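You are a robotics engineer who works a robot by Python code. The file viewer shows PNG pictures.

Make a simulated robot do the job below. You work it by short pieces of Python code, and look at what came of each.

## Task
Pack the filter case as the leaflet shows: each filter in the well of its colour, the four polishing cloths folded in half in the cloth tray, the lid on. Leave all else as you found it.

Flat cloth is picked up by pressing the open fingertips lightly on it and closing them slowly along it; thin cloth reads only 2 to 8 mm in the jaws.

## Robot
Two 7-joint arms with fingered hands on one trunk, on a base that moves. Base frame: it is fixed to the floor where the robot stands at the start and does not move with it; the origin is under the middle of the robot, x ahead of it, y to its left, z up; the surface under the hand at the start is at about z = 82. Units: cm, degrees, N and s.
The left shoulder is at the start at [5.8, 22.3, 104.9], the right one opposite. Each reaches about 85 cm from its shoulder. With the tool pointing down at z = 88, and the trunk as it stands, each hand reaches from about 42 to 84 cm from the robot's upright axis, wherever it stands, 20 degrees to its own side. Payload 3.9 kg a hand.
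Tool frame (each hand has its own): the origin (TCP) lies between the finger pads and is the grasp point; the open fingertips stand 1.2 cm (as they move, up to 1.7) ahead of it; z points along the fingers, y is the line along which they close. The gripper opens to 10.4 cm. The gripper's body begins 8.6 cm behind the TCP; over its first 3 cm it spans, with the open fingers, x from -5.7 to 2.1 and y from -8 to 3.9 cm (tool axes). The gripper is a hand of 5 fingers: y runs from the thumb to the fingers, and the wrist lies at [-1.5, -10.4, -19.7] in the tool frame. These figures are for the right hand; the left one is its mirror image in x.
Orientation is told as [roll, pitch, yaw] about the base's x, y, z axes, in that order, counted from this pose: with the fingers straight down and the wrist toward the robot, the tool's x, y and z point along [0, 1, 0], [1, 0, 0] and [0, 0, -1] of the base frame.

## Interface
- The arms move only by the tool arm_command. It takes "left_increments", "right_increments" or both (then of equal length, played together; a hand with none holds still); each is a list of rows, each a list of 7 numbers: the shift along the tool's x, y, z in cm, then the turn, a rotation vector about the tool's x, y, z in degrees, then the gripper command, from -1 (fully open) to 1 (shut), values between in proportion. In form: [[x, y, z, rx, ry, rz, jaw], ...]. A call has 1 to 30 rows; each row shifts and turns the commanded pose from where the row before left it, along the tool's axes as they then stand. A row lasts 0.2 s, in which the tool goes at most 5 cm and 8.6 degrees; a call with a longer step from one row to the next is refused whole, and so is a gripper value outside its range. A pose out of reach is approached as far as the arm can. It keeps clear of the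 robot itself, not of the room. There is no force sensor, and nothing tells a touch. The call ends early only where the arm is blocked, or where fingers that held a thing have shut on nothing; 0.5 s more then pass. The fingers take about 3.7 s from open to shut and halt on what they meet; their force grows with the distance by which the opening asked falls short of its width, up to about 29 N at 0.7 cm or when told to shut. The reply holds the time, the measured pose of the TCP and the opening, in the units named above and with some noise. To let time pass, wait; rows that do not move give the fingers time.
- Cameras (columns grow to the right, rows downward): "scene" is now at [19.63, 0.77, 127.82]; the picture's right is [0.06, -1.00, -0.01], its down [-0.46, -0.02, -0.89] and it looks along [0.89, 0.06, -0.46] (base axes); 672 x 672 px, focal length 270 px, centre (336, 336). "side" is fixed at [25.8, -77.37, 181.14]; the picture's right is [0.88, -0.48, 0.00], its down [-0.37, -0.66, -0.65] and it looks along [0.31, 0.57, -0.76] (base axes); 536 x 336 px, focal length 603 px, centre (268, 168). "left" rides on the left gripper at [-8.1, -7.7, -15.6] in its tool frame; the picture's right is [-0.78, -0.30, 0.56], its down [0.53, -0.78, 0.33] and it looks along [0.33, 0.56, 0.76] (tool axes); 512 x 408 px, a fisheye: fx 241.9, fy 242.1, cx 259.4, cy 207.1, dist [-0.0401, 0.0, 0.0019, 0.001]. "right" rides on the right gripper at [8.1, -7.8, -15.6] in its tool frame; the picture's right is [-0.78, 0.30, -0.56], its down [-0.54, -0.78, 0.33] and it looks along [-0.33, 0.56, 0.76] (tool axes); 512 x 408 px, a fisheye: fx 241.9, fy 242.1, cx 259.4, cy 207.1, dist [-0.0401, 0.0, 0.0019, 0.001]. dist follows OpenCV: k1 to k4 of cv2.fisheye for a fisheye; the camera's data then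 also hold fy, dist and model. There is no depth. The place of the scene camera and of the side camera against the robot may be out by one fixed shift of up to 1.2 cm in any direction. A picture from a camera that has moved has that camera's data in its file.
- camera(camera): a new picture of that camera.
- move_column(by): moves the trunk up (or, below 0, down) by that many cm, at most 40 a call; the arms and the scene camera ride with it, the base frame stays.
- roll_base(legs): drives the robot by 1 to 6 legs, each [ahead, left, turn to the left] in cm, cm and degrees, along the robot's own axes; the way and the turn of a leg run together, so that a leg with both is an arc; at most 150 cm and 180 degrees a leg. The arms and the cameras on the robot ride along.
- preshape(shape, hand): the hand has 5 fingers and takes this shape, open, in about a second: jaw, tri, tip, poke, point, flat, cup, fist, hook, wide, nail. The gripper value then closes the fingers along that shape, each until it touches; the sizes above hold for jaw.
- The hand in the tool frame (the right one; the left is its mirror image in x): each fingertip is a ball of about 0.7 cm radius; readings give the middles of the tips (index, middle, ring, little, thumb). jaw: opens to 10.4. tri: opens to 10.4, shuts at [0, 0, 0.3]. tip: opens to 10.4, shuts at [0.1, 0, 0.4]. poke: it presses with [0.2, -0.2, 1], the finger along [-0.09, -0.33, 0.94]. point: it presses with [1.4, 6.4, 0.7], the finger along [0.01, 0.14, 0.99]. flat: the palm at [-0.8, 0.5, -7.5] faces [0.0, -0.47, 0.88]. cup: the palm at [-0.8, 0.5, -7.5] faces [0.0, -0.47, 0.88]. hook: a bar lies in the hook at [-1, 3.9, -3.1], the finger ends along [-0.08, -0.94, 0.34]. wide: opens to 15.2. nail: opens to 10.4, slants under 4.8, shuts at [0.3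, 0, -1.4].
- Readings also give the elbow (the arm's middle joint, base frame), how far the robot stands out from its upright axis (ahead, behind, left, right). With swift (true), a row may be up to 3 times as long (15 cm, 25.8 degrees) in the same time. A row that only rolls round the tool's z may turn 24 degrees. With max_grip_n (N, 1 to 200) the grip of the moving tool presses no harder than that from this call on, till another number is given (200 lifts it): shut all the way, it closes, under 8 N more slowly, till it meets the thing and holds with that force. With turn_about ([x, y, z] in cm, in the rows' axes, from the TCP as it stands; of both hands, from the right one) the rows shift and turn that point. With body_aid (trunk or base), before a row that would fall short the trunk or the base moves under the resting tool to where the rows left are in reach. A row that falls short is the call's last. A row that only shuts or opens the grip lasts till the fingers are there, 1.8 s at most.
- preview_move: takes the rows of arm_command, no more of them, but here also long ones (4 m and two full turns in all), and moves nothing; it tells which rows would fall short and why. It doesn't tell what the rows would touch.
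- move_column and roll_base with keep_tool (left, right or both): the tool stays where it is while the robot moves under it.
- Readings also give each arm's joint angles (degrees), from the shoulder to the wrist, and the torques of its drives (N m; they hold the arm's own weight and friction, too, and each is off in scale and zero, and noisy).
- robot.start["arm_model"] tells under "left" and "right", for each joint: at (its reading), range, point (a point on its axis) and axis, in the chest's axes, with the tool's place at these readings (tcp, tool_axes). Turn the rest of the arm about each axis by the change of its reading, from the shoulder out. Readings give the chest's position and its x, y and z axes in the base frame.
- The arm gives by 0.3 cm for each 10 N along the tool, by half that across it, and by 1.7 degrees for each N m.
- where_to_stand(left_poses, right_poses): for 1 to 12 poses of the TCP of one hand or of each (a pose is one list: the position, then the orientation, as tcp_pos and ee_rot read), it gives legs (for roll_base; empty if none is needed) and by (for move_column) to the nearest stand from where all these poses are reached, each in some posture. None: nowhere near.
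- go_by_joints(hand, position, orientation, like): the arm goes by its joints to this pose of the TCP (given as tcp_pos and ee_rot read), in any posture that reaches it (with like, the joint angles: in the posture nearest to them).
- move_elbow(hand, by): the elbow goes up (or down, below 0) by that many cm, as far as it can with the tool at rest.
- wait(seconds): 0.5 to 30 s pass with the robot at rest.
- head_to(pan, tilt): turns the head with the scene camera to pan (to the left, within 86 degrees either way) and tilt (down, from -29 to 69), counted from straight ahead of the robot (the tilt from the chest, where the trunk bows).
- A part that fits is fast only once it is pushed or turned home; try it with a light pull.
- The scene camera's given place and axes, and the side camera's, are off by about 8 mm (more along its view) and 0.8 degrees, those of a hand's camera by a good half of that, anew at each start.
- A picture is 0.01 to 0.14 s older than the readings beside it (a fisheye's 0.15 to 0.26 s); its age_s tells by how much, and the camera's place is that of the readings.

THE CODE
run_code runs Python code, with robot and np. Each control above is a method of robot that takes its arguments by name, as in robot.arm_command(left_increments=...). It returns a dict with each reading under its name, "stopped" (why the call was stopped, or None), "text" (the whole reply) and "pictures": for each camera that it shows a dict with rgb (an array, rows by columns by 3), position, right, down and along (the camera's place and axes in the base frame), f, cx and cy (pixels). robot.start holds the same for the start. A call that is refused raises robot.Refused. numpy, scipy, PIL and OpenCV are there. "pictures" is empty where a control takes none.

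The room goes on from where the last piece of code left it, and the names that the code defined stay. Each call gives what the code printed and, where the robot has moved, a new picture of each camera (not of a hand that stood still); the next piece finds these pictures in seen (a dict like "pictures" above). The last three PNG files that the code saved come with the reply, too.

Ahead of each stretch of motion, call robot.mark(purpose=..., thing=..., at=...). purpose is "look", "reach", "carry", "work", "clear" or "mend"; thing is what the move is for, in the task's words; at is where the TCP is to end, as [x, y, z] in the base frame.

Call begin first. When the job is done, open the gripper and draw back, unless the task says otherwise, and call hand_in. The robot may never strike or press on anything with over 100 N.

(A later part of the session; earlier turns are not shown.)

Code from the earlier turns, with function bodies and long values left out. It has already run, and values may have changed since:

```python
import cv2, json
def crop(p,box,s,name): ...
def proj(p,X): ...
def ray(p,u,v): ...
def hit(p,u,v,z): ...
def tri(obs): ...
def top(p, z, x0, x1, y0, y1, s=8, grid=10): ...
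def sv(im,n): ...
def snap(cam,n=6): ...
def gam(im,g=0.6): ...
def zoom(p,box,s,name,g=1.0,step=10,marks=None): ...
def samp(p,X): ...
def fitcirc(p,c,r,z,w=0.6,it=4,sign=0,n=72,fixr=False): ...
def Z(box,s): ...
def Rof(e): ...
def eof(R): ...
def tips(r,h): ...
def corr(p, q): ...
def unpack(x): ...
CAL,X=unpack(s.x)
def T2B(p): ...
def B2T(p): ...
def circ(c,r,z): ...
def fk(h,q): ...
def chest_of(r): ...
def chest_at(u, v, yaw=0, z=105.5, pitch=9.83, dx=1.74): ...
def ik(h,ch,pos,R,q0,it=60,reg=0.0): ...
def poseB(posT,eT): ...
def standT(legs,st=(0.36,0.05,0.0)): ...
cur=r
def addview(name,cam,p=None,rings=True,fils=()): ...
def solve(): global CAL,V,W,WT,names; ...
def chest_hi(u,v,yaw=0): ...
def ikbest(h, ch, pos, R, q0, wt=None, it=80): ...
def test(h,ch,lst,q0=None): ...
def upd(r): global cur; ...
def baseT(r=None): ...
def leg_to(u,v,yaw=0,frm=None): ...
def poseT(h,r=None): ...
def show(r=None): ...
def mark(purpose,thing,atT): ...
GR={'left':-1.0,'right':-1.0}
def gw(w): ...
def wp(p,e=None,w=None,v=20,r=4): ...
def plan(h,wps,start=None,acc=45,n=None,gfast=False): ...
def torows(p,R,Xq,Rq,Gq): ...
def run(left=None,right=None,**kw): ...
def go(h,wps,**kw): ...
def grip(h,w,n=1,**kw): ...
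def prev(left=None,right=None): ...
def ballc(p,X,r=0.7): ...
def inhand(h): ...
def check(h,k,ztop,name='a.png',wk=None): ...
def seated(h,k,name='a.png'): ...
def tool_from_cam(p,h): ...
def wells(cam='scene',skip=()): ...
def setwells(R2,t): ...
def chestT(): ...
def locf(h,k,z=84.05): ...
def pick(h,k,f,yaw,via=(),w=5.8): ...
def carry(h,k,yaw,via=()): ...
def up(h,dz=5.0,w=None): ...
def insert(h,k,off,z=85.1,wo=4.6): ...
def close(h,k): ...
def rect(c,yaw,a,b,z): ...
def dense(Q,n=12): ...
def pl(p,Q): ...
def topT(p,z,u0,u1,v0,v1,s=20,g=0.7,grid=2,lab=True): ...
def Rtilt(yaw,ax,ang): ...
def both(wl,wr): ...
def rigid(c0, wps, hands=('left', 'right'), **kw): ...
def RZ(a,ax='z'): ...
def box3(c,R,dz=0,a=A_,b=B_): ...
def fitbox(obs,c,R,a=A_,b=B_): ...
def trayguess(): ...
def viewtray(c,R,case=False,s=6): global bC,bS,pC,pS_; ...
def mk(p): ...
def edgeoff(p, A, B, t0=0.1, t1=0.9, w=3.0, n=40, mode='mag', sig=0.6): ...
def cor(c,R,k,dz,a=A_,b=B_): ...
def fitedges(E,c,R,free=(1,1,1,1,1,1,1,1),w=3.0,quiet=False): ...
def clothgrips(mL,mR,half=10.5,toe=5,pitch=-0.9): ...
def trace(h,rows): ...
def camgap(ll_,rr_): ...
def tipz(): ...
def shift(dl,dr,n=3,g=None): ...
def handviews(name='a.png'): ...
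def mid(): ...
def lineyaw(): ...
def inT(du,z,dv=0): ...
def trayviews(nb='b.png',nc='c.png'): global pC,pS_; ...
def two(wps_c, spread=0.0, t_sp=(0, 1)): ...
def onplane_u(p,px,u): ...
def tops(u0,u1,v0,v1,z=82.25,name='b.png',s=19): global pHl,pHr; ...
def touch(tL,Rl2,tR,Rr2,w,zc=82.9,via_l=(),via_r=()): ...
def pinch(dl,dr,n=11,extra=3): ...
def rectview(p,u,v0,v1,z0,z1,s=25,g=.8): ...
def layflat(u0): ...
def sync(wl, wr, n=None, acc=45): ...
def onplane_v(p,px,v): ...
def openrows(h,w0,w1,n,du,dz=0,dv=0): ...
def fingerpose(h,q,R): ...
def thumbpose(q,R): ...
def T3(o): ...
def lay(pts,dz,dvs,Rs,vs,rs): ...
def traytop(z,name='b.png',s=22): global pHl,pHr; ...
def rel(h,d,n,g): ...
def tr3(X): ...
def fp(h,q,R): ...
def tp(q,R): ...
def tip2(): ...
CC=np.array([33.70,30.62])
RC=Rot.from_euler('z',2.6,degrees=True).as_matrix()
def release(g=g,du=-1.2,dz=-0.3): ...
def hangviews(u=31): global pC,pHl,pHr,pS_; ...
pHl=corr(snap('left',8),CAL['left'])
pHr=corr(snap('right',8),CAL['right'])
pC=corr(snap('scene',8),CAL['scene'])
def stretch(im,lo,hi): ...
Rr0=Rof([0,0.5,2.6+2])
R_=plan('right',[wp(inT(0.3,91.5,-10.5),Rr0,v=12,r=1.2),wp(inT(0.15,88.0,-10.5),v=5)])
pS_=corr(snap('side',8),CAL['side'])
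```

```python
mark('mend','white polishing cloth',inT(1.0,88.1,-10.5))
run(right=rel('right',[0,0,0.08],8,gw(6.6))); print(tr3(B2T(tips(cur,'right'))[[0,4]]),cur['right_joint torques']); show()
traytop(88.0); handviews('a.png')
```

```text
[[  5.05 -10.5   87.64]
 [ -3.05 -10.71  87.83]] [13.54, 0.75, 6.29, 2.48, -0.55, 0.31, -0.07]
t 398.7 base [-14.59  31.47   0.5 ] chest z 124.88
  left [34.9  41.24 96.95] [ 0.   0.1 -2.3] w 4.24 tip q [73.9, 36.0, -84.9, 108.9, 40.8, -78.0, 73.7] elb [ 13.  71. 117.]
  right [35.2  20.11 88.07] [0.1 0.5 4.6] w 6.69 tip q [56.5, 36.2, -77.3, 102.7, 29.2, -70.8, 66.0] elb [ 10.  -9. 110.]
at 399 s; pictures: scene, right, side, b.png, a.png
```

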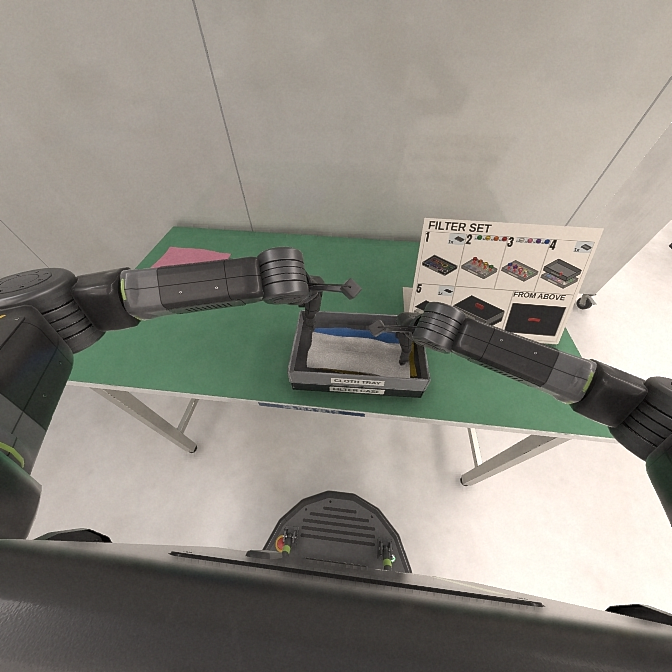

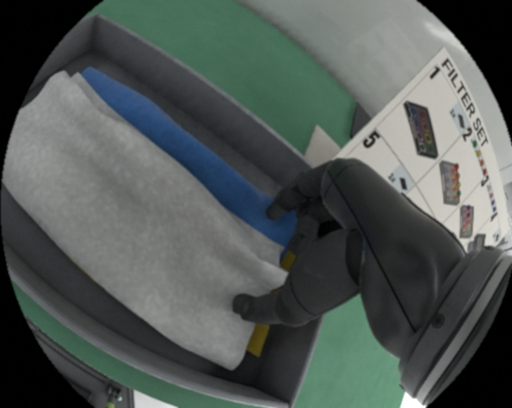

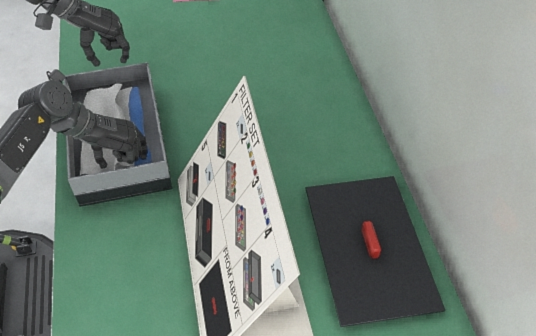

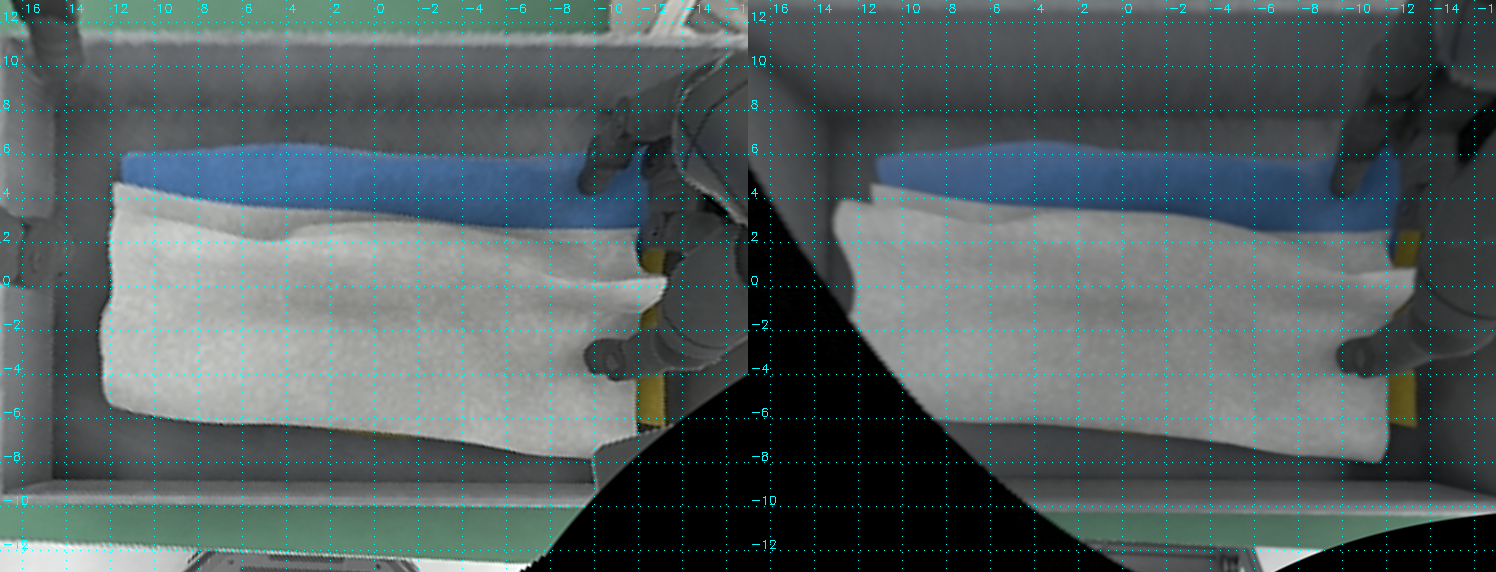

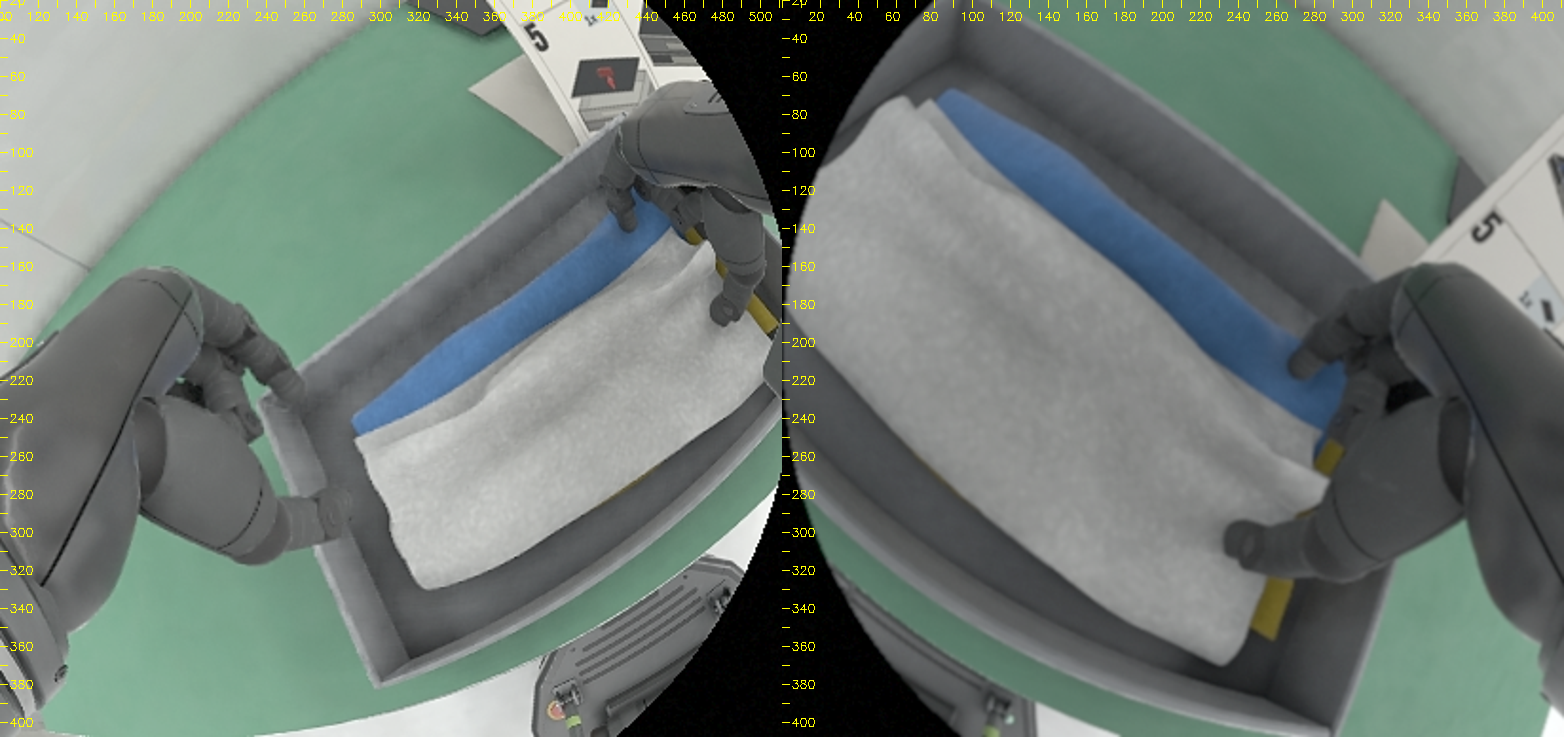

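```python
pS_=corr(snap('side',8),CAL['side']); pS1=pS_; pHl1=corr(snap('left',5),CAL['left']); pHr1=corr(snap('right',5),CAL['right'])
A=stretch(zoom(pS_,(75,70,150,120),11,None,1.0),60,230)
mark('clear','white polishing cloth',inT(1.0,95,-10.5))
run(right=rel('right',[0,0,0.8],2,GR['right'])+rel('right',[0,0,6],3,GR['right'])); show()
pS_=corr(snap('side',8),CAL['side']); B=stretch(zoom(pS_,(75,130,150,180),11,None,1.0),60,230); sv(np.vstack([A,B]),'c.png')
traytop(88.0); handviews('a.png')
```

```text
t 400.1 base [-14.59  31.47   0.5 ] chest z 124.94
  left [34.89 41.24 96.94] [ 0.   0.1 -2.3] w 4.24 tip q [73.9, 36.0, -84.9, 108.9, 40.8, -77.9, 73.7] elb [ 13.  71. 117.]
  right [35.18 20.16 94.92] [0.1 0.5 4.6] w 6.67 tip q [62.6, 37.4, -74.0, 108.1, 36.3, -78.2, 64.5] elb [ 11.  -9. 113.]
at 400 s; pictures: scene, right, side, c.png, b.png, a.png
```

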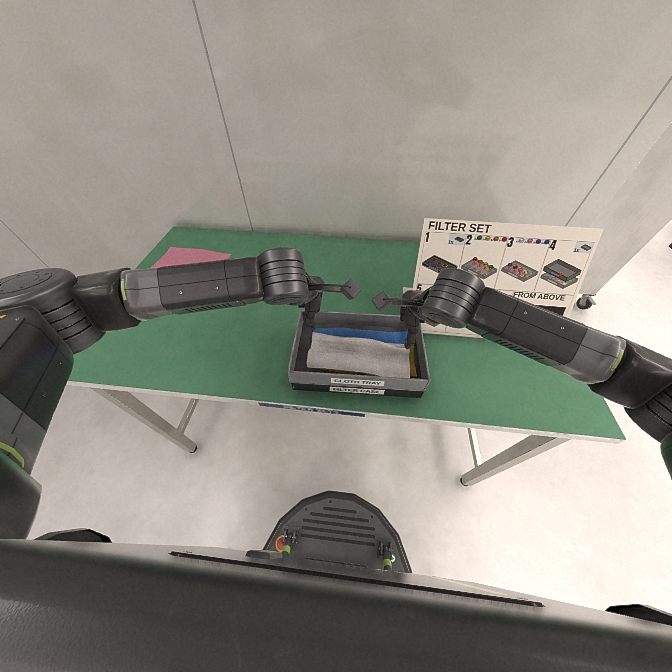

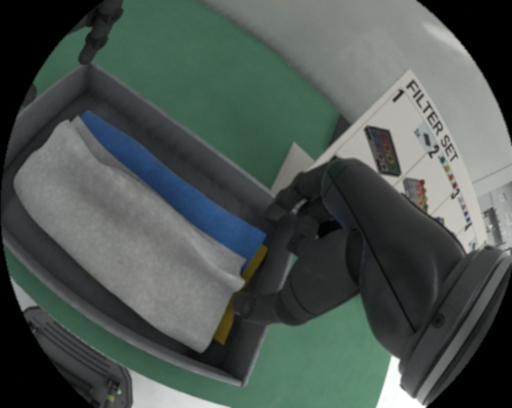

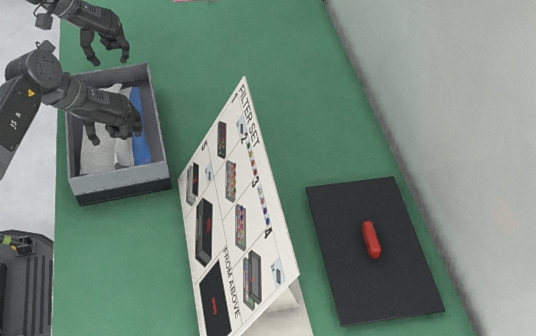

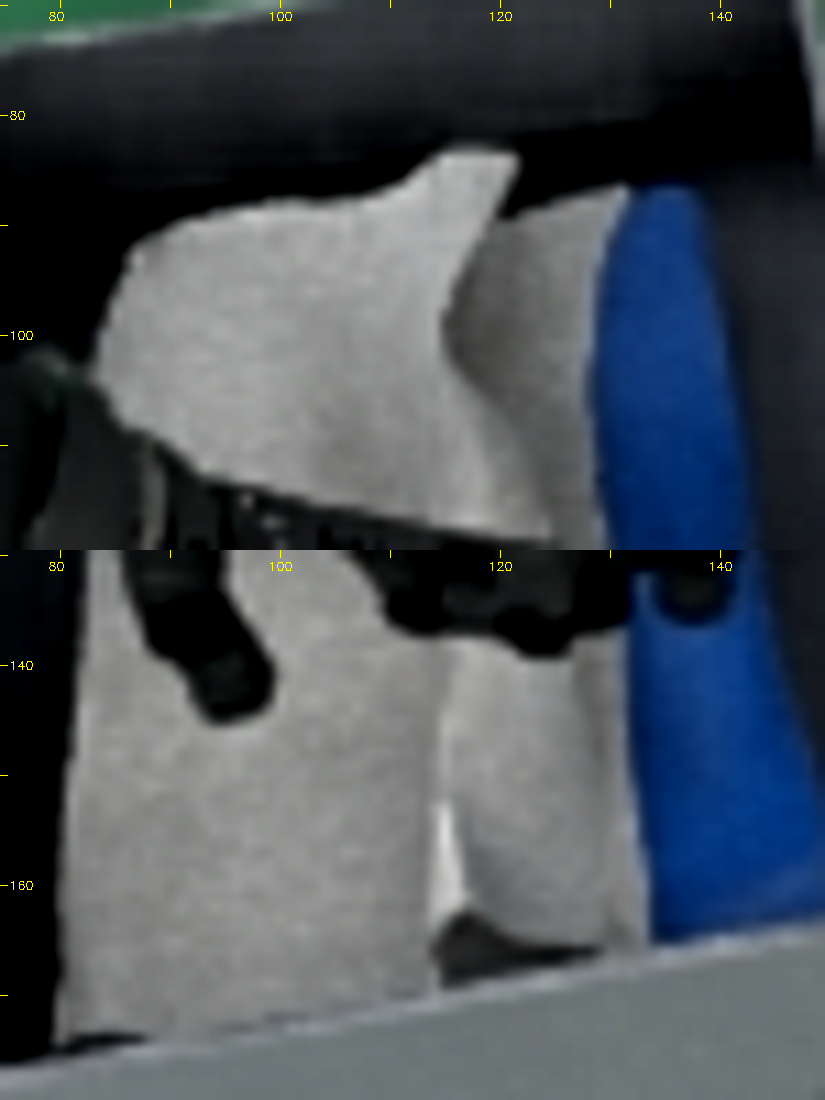

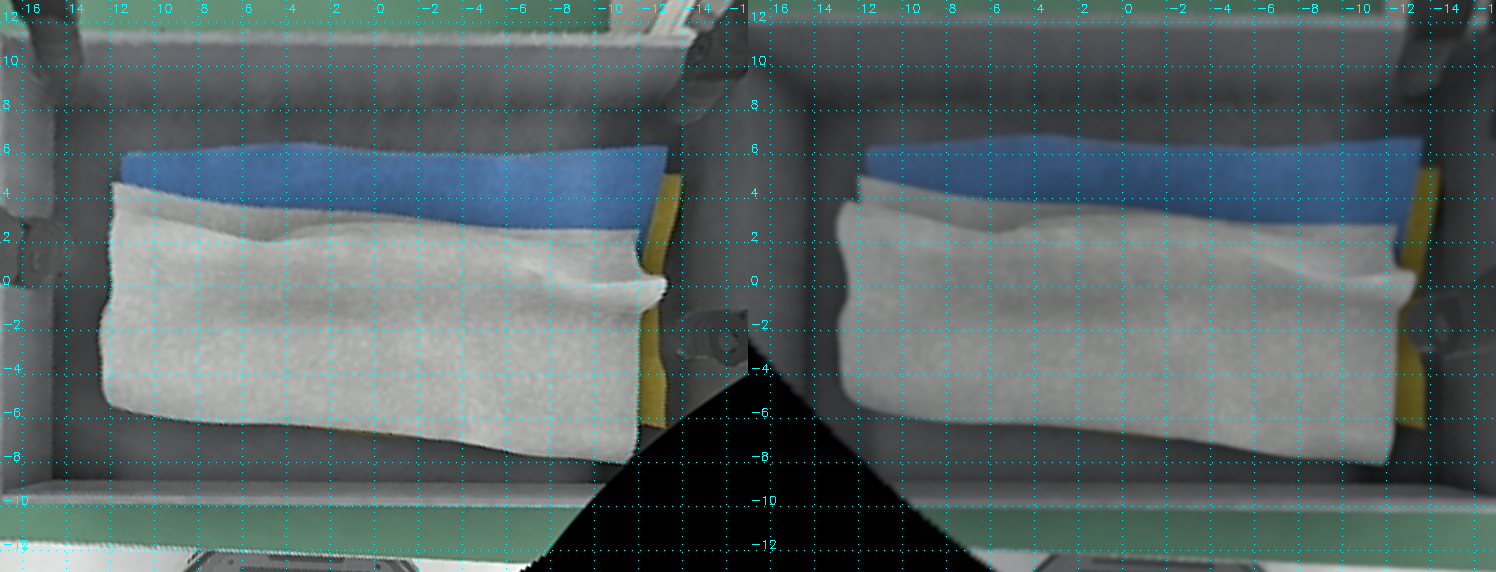

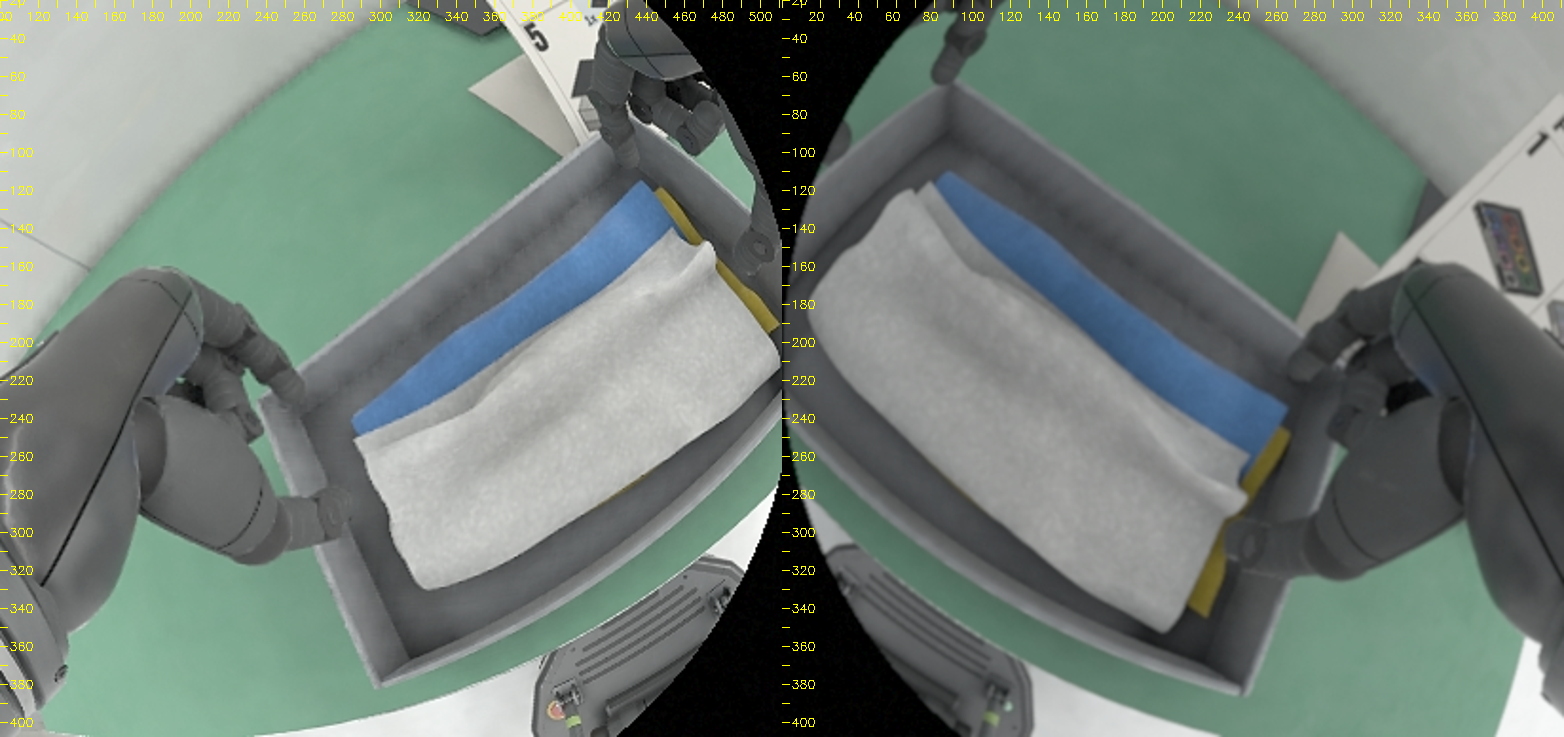

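```python
import inspect
show()
```

```text
t 400.1 base [-14.59  31.47   0.5 ] chest z 124.94
  left [34.89 41.24 96.94] [ 0.   0.1 -2.3] w 4.24 tip q [73.9, 36.0, -84.9, 108.9, 40.8, -77.9, 73.7] elb [ 13.  71. 117.]
  right [35.18 20.16 94.92] [0.1 0.5 4.6] w 6.67 tip q [62.6, 37.4, -74.0, 108.1, 36.3, -78.2, 64.5] elb [ 11.  -9. 113.]
at 400 s; pictures: none, as the robot has not moved
```

```python
trayviews()
```

```text
at 400 s; pictures: b.png, c.png
```

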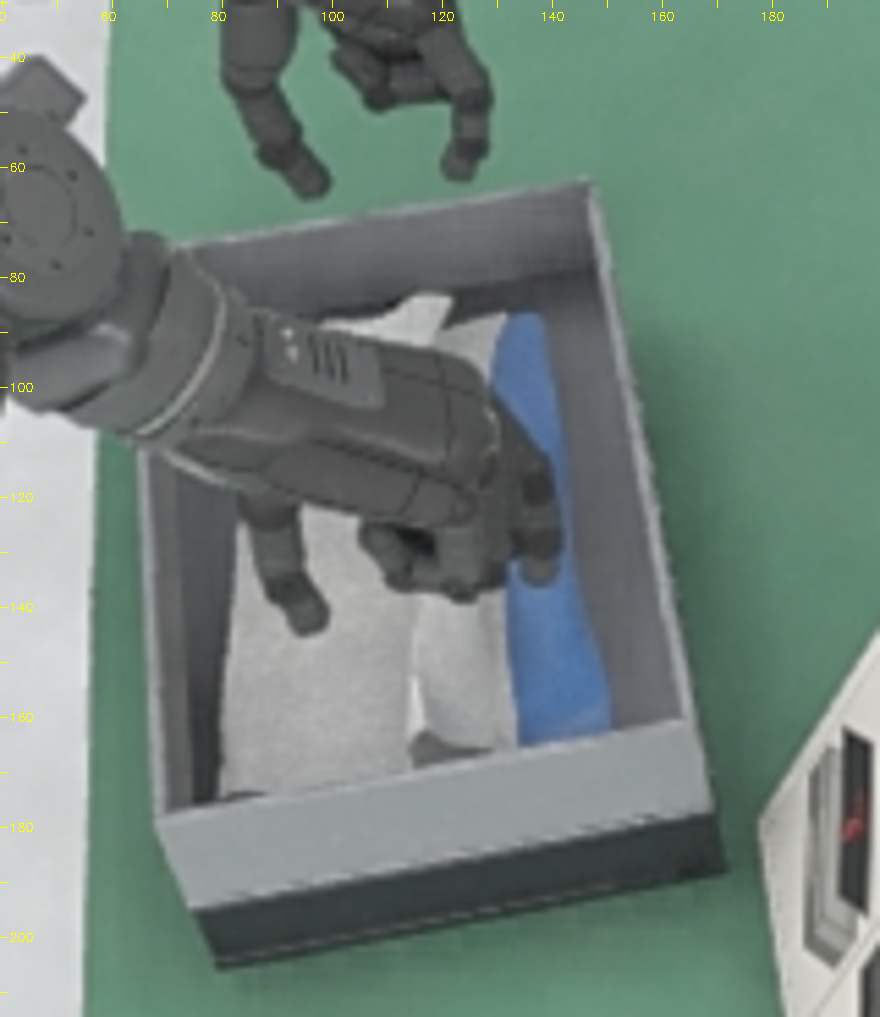

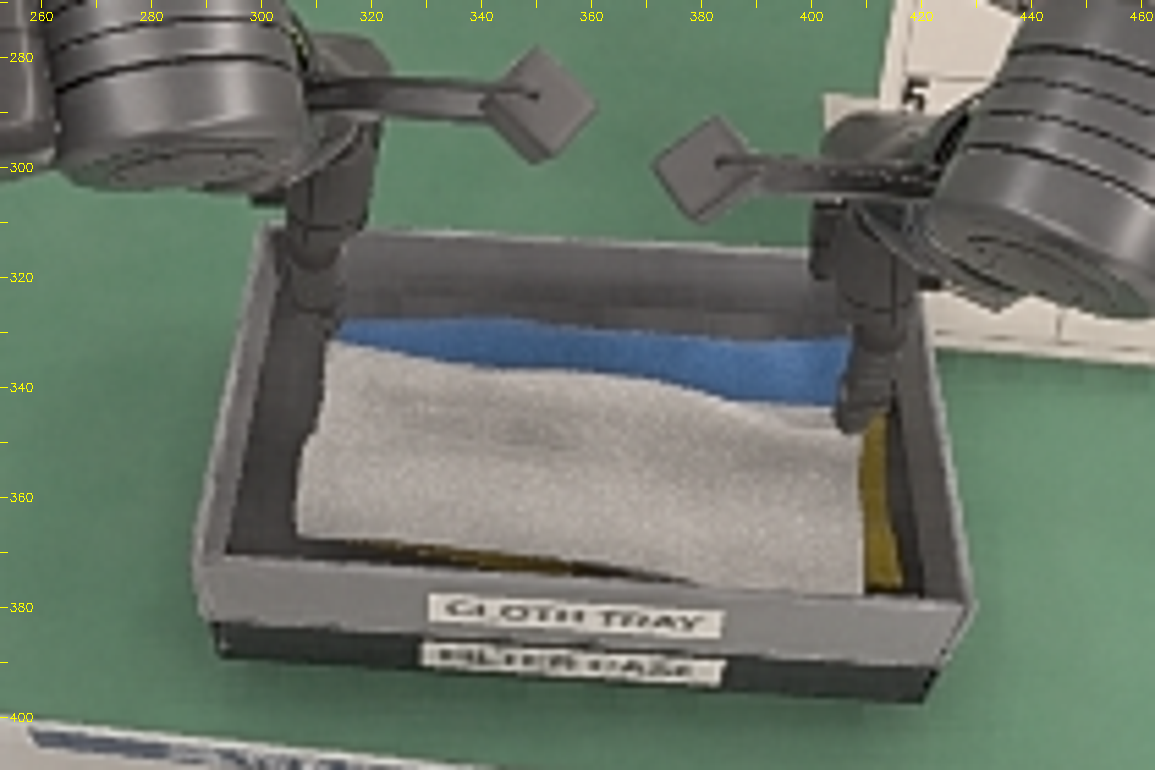

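```python
handviews('a.png'); traytop(89.0,'b.png')
zoom(pHr,(150,60,420,330),4,'c.png',0.8)
```

```text
at 400 s; pictures: a.png, b.png, c.png
```

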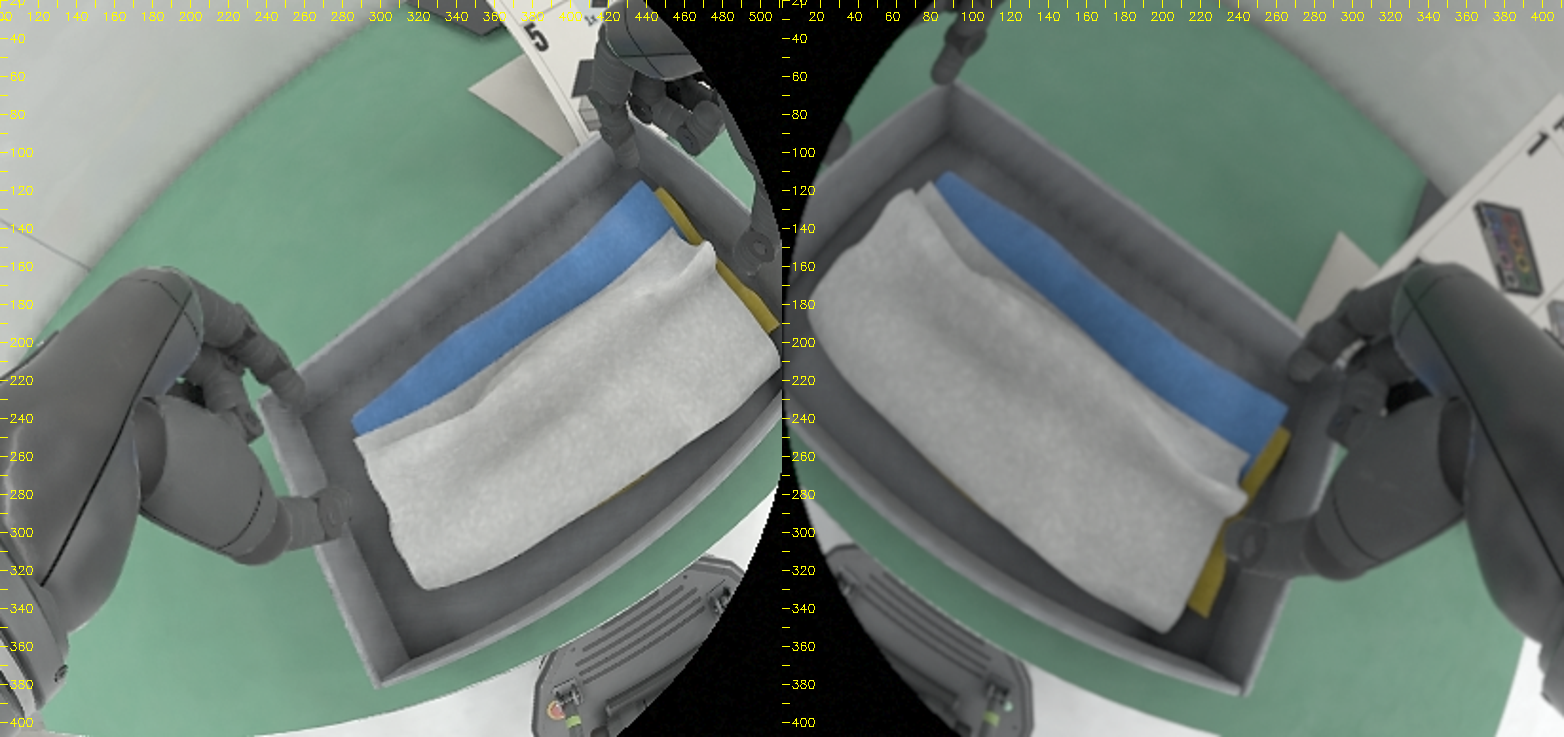

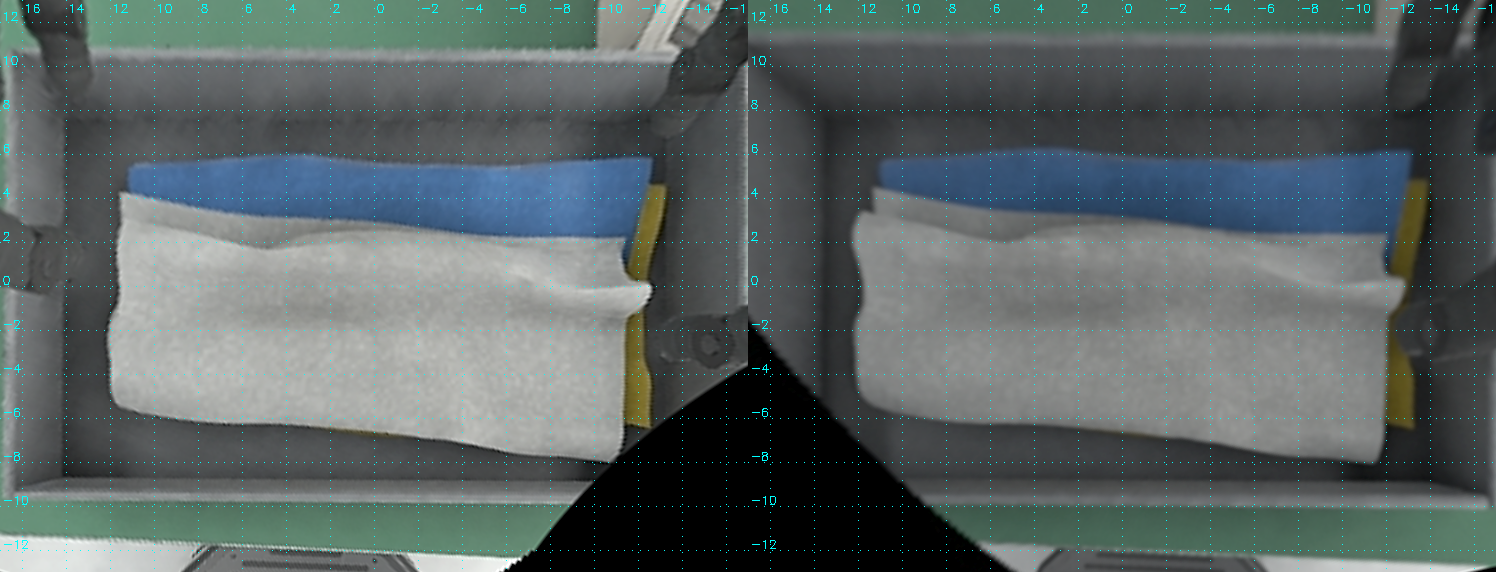

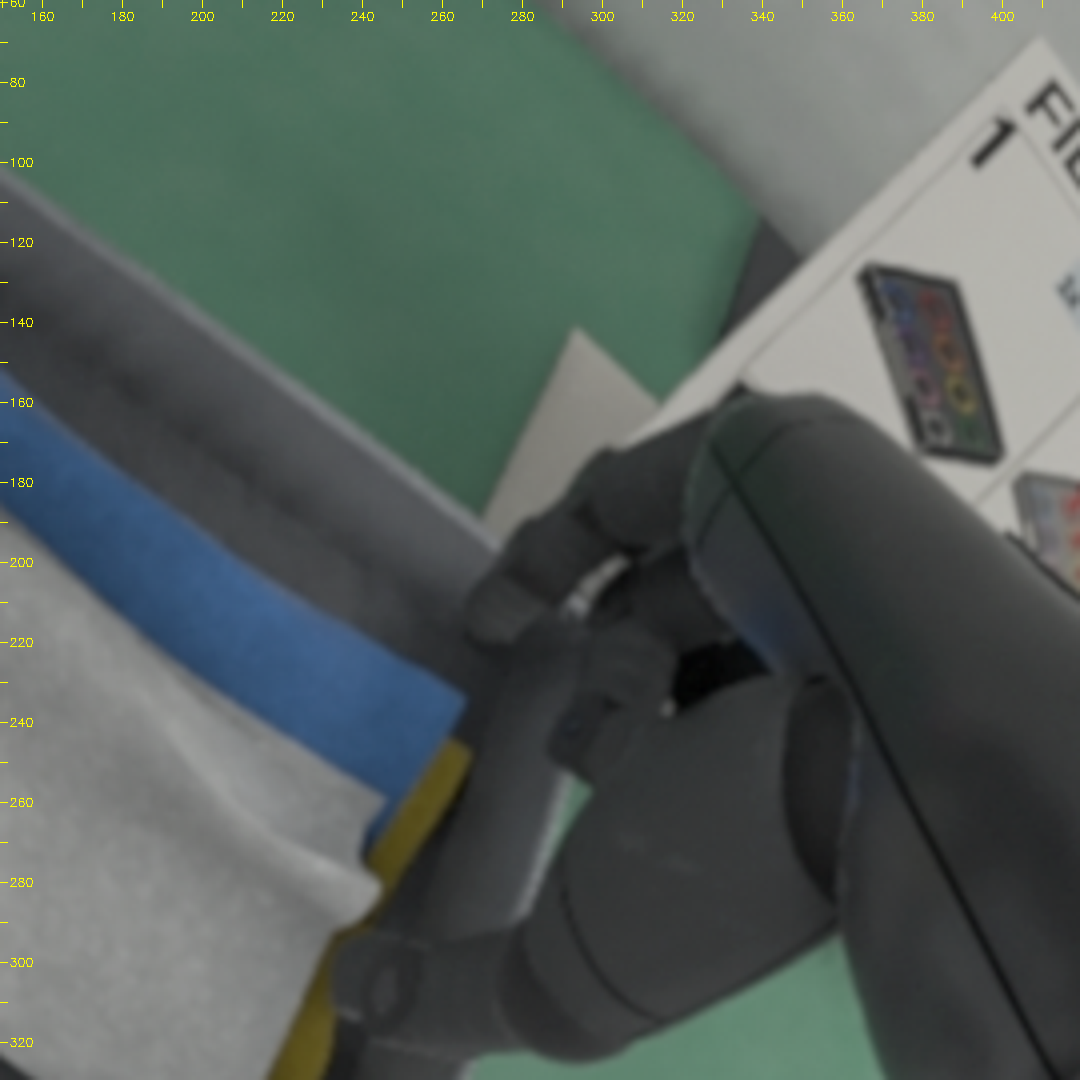

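```python
pS_=corr(snap('side',12),CAL['side'])
def onplane_tray_v(p,dv,du0,du1,z0,z1,s=60,g=0.9):
    us=du0+(np.arange(int((du1-du0)*s))+.5)/s; zs=z1-(np.arange(int((z1-z0)*s))+.5)/s
    ZZ,UU=np.meshgrid(zs,us,indexing='ij')
    Q=np.r_[CC,0]+np.stack([UU,np.full_like(UU,dv),ZZ],-1)@RC.T
    uv=proj(p,T2B(Q)).astype(np.float32)
    im=gam(cv2.remap(p['rgb'],uv[...,0],uv[...,1],cv2.INTER_CUBIC),g)
    for x in range(int(np.ceil(du0)),int(du1)+1):
        c=int((x-du0)*s); im[::8,c:c+1]=(0,255,255); cv2.putText(im,'%g'%x,(c+2,12),0,.4,(0,255,255),1)
    for z in range(int(np.ceil(z0)),int(z1)+1):
        r=int((z1-z)*s); im[r:r+1,::8]=(0,255,255); cv2.putText(im,'%g'%z,(2,r-2),0,.4,(0,255,255),1)
    return im
sv(np.vstack([onplane_tray_v(pS_,11.8,-9,9,85,92),onplane_tray_v(pS_,-11.6,-9,9,85,92)]),'a.png')
pHr=corr(snap('right',8),CAL['right']); pHl=corr(snap('left',8),CAL['left'])
sv(np.hstack([zoom(pHr,(10,100,130,220),7,None,0.9),zoom(pHl,(270,210,390,330),7,None,0.9)]),'b.png')
tip2()
```

```text
left tips [[37.66, 41.13, 96.67], [32.0, 41.37, 96.68]] tool [[0.0, 2.78, 0.27], [0.01, -2.89, 0.27]] w 4.24 tq [15.56, 0.85, 5.84, 0.1, -0.57, 0.4, 0.03]
   right tips [[39.2, 20.41, 94.49], [31.12, 19.83, 94.68]] tool [[-0.07, 4.03, 0.39], [0.0, -4.07, 0.28]] w 6.67 tq [14.1, 0.11, 6.28, 2.3, -0.48, 0.27, -0.08]
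at 400 s; pictures: a.png, b.png
```

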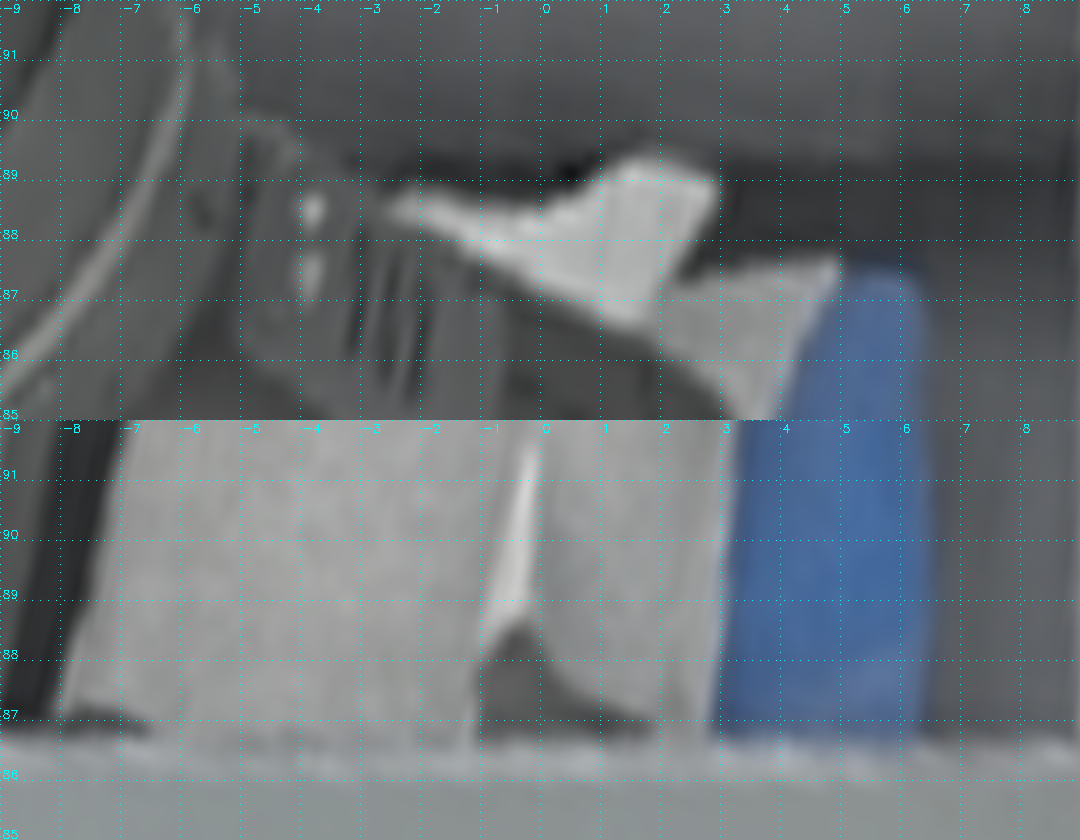

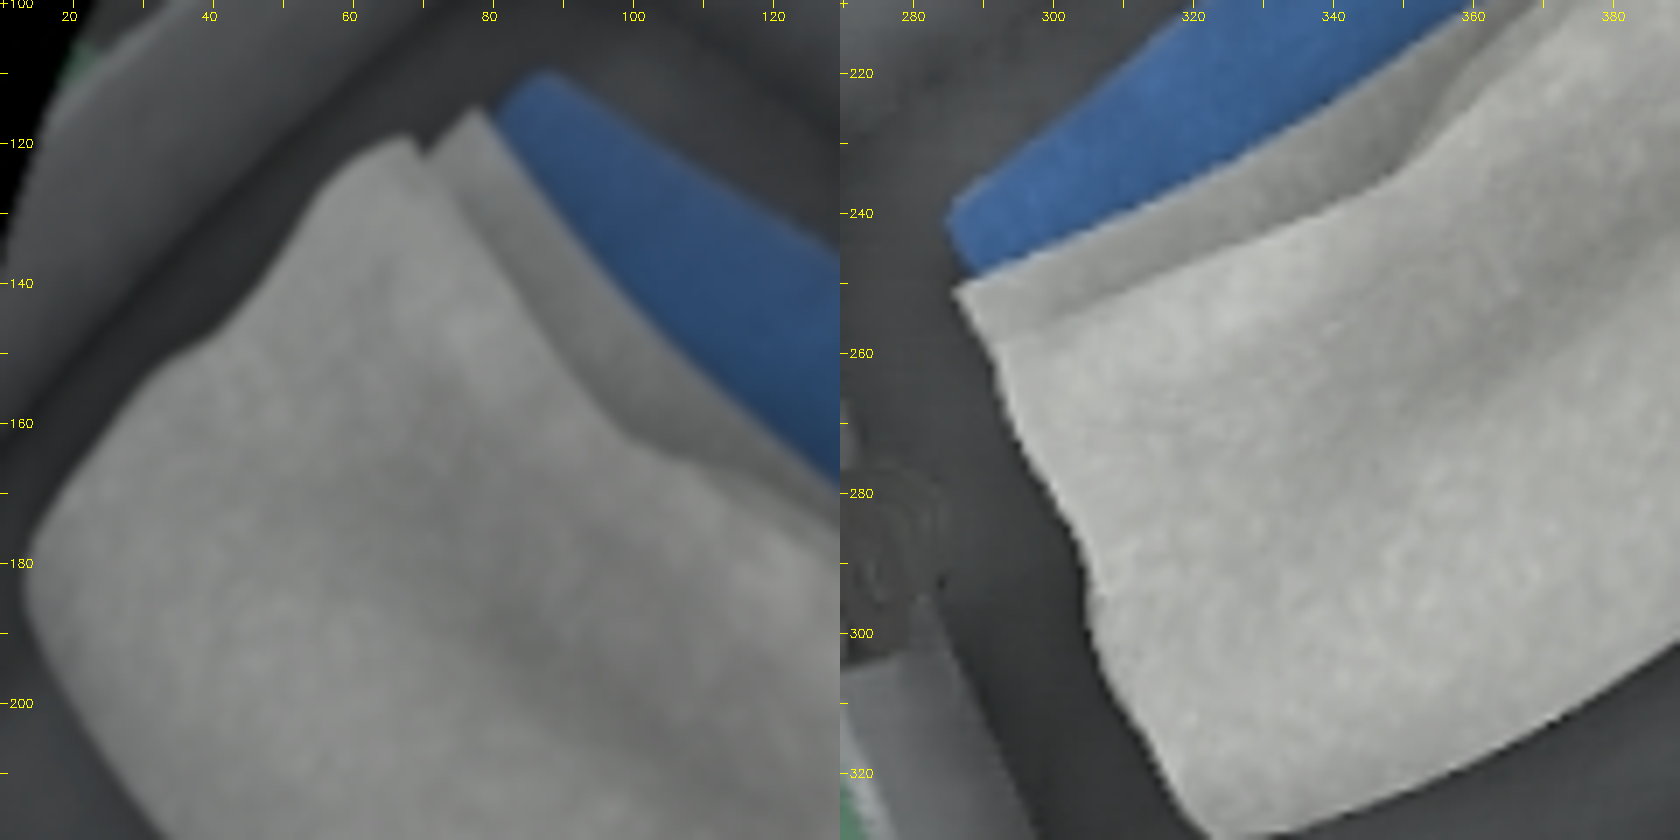

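```python
RL_=poseT('left')[1]
tgt=inT(2.1,89.05,10.1); mark('mend','white polishing cloth: tucked corner',tgt)
run(left=plan('left',[wp(inT(2.1,92,10.1),v=12,r=1.5),wp(tgt,v=5)])); show(); tip2()
pS_=corr(snap('side',6),CAL['side']); sv(onplane_tray_v(pS_,10.8,-9,9,85,93),'a.png')
pHr=corr(snap('right',4),CAL['right']); pHl=corr(snap('left',4),CAL['left'])
sv(np.hstack([zoom(pHr,(10,80,150,220),6,None,0.9),zoom(pHl,(220,190,360,330),6,None,0.9)]),'b.png')
```

```text
t 401.9 base [-14.59  31.47   0.5 ] chest z 124.96
  left [35.33 40.77 89.03] [ 0.   0.2 -2.3] w 4.24 tip q [66.5, 33.4, -89.0, 102.0, 32.0, -70.5, 76.1] elb [ 13.  70. 114.]
  right [35.19 20.16 94.87] [0.1 0.5 4.6] w 6.67 tip q [62.6, 37.3, -74.1, 108.1, 36.2, -78.2, 64.5] elb [ 11.  -9. 113.]
   left tips [[38.11, 40.66, 88.75], [32.45, 40.9, 88.77]] tool [[0.0, 2.78, 0.27], [0.01, -2.89, 0.27]] w 4.24 tq [15.48, 0.99, 6.42, 0.94, -0.63, 0.36, 0.11]
   right tips [[39.21, 20.41, 94.44], [31.13, 19.83, 94.63]] tool [[-0.07, 4.03, 0.39], [0.0, -4.07, 0.28]] w 6.67 tq [13.64, 0.48, 6.38, 2.23, -0.58, 0.36, -0.07]
at 402 s; pictures: scene, left, side, a.png, b.png
```

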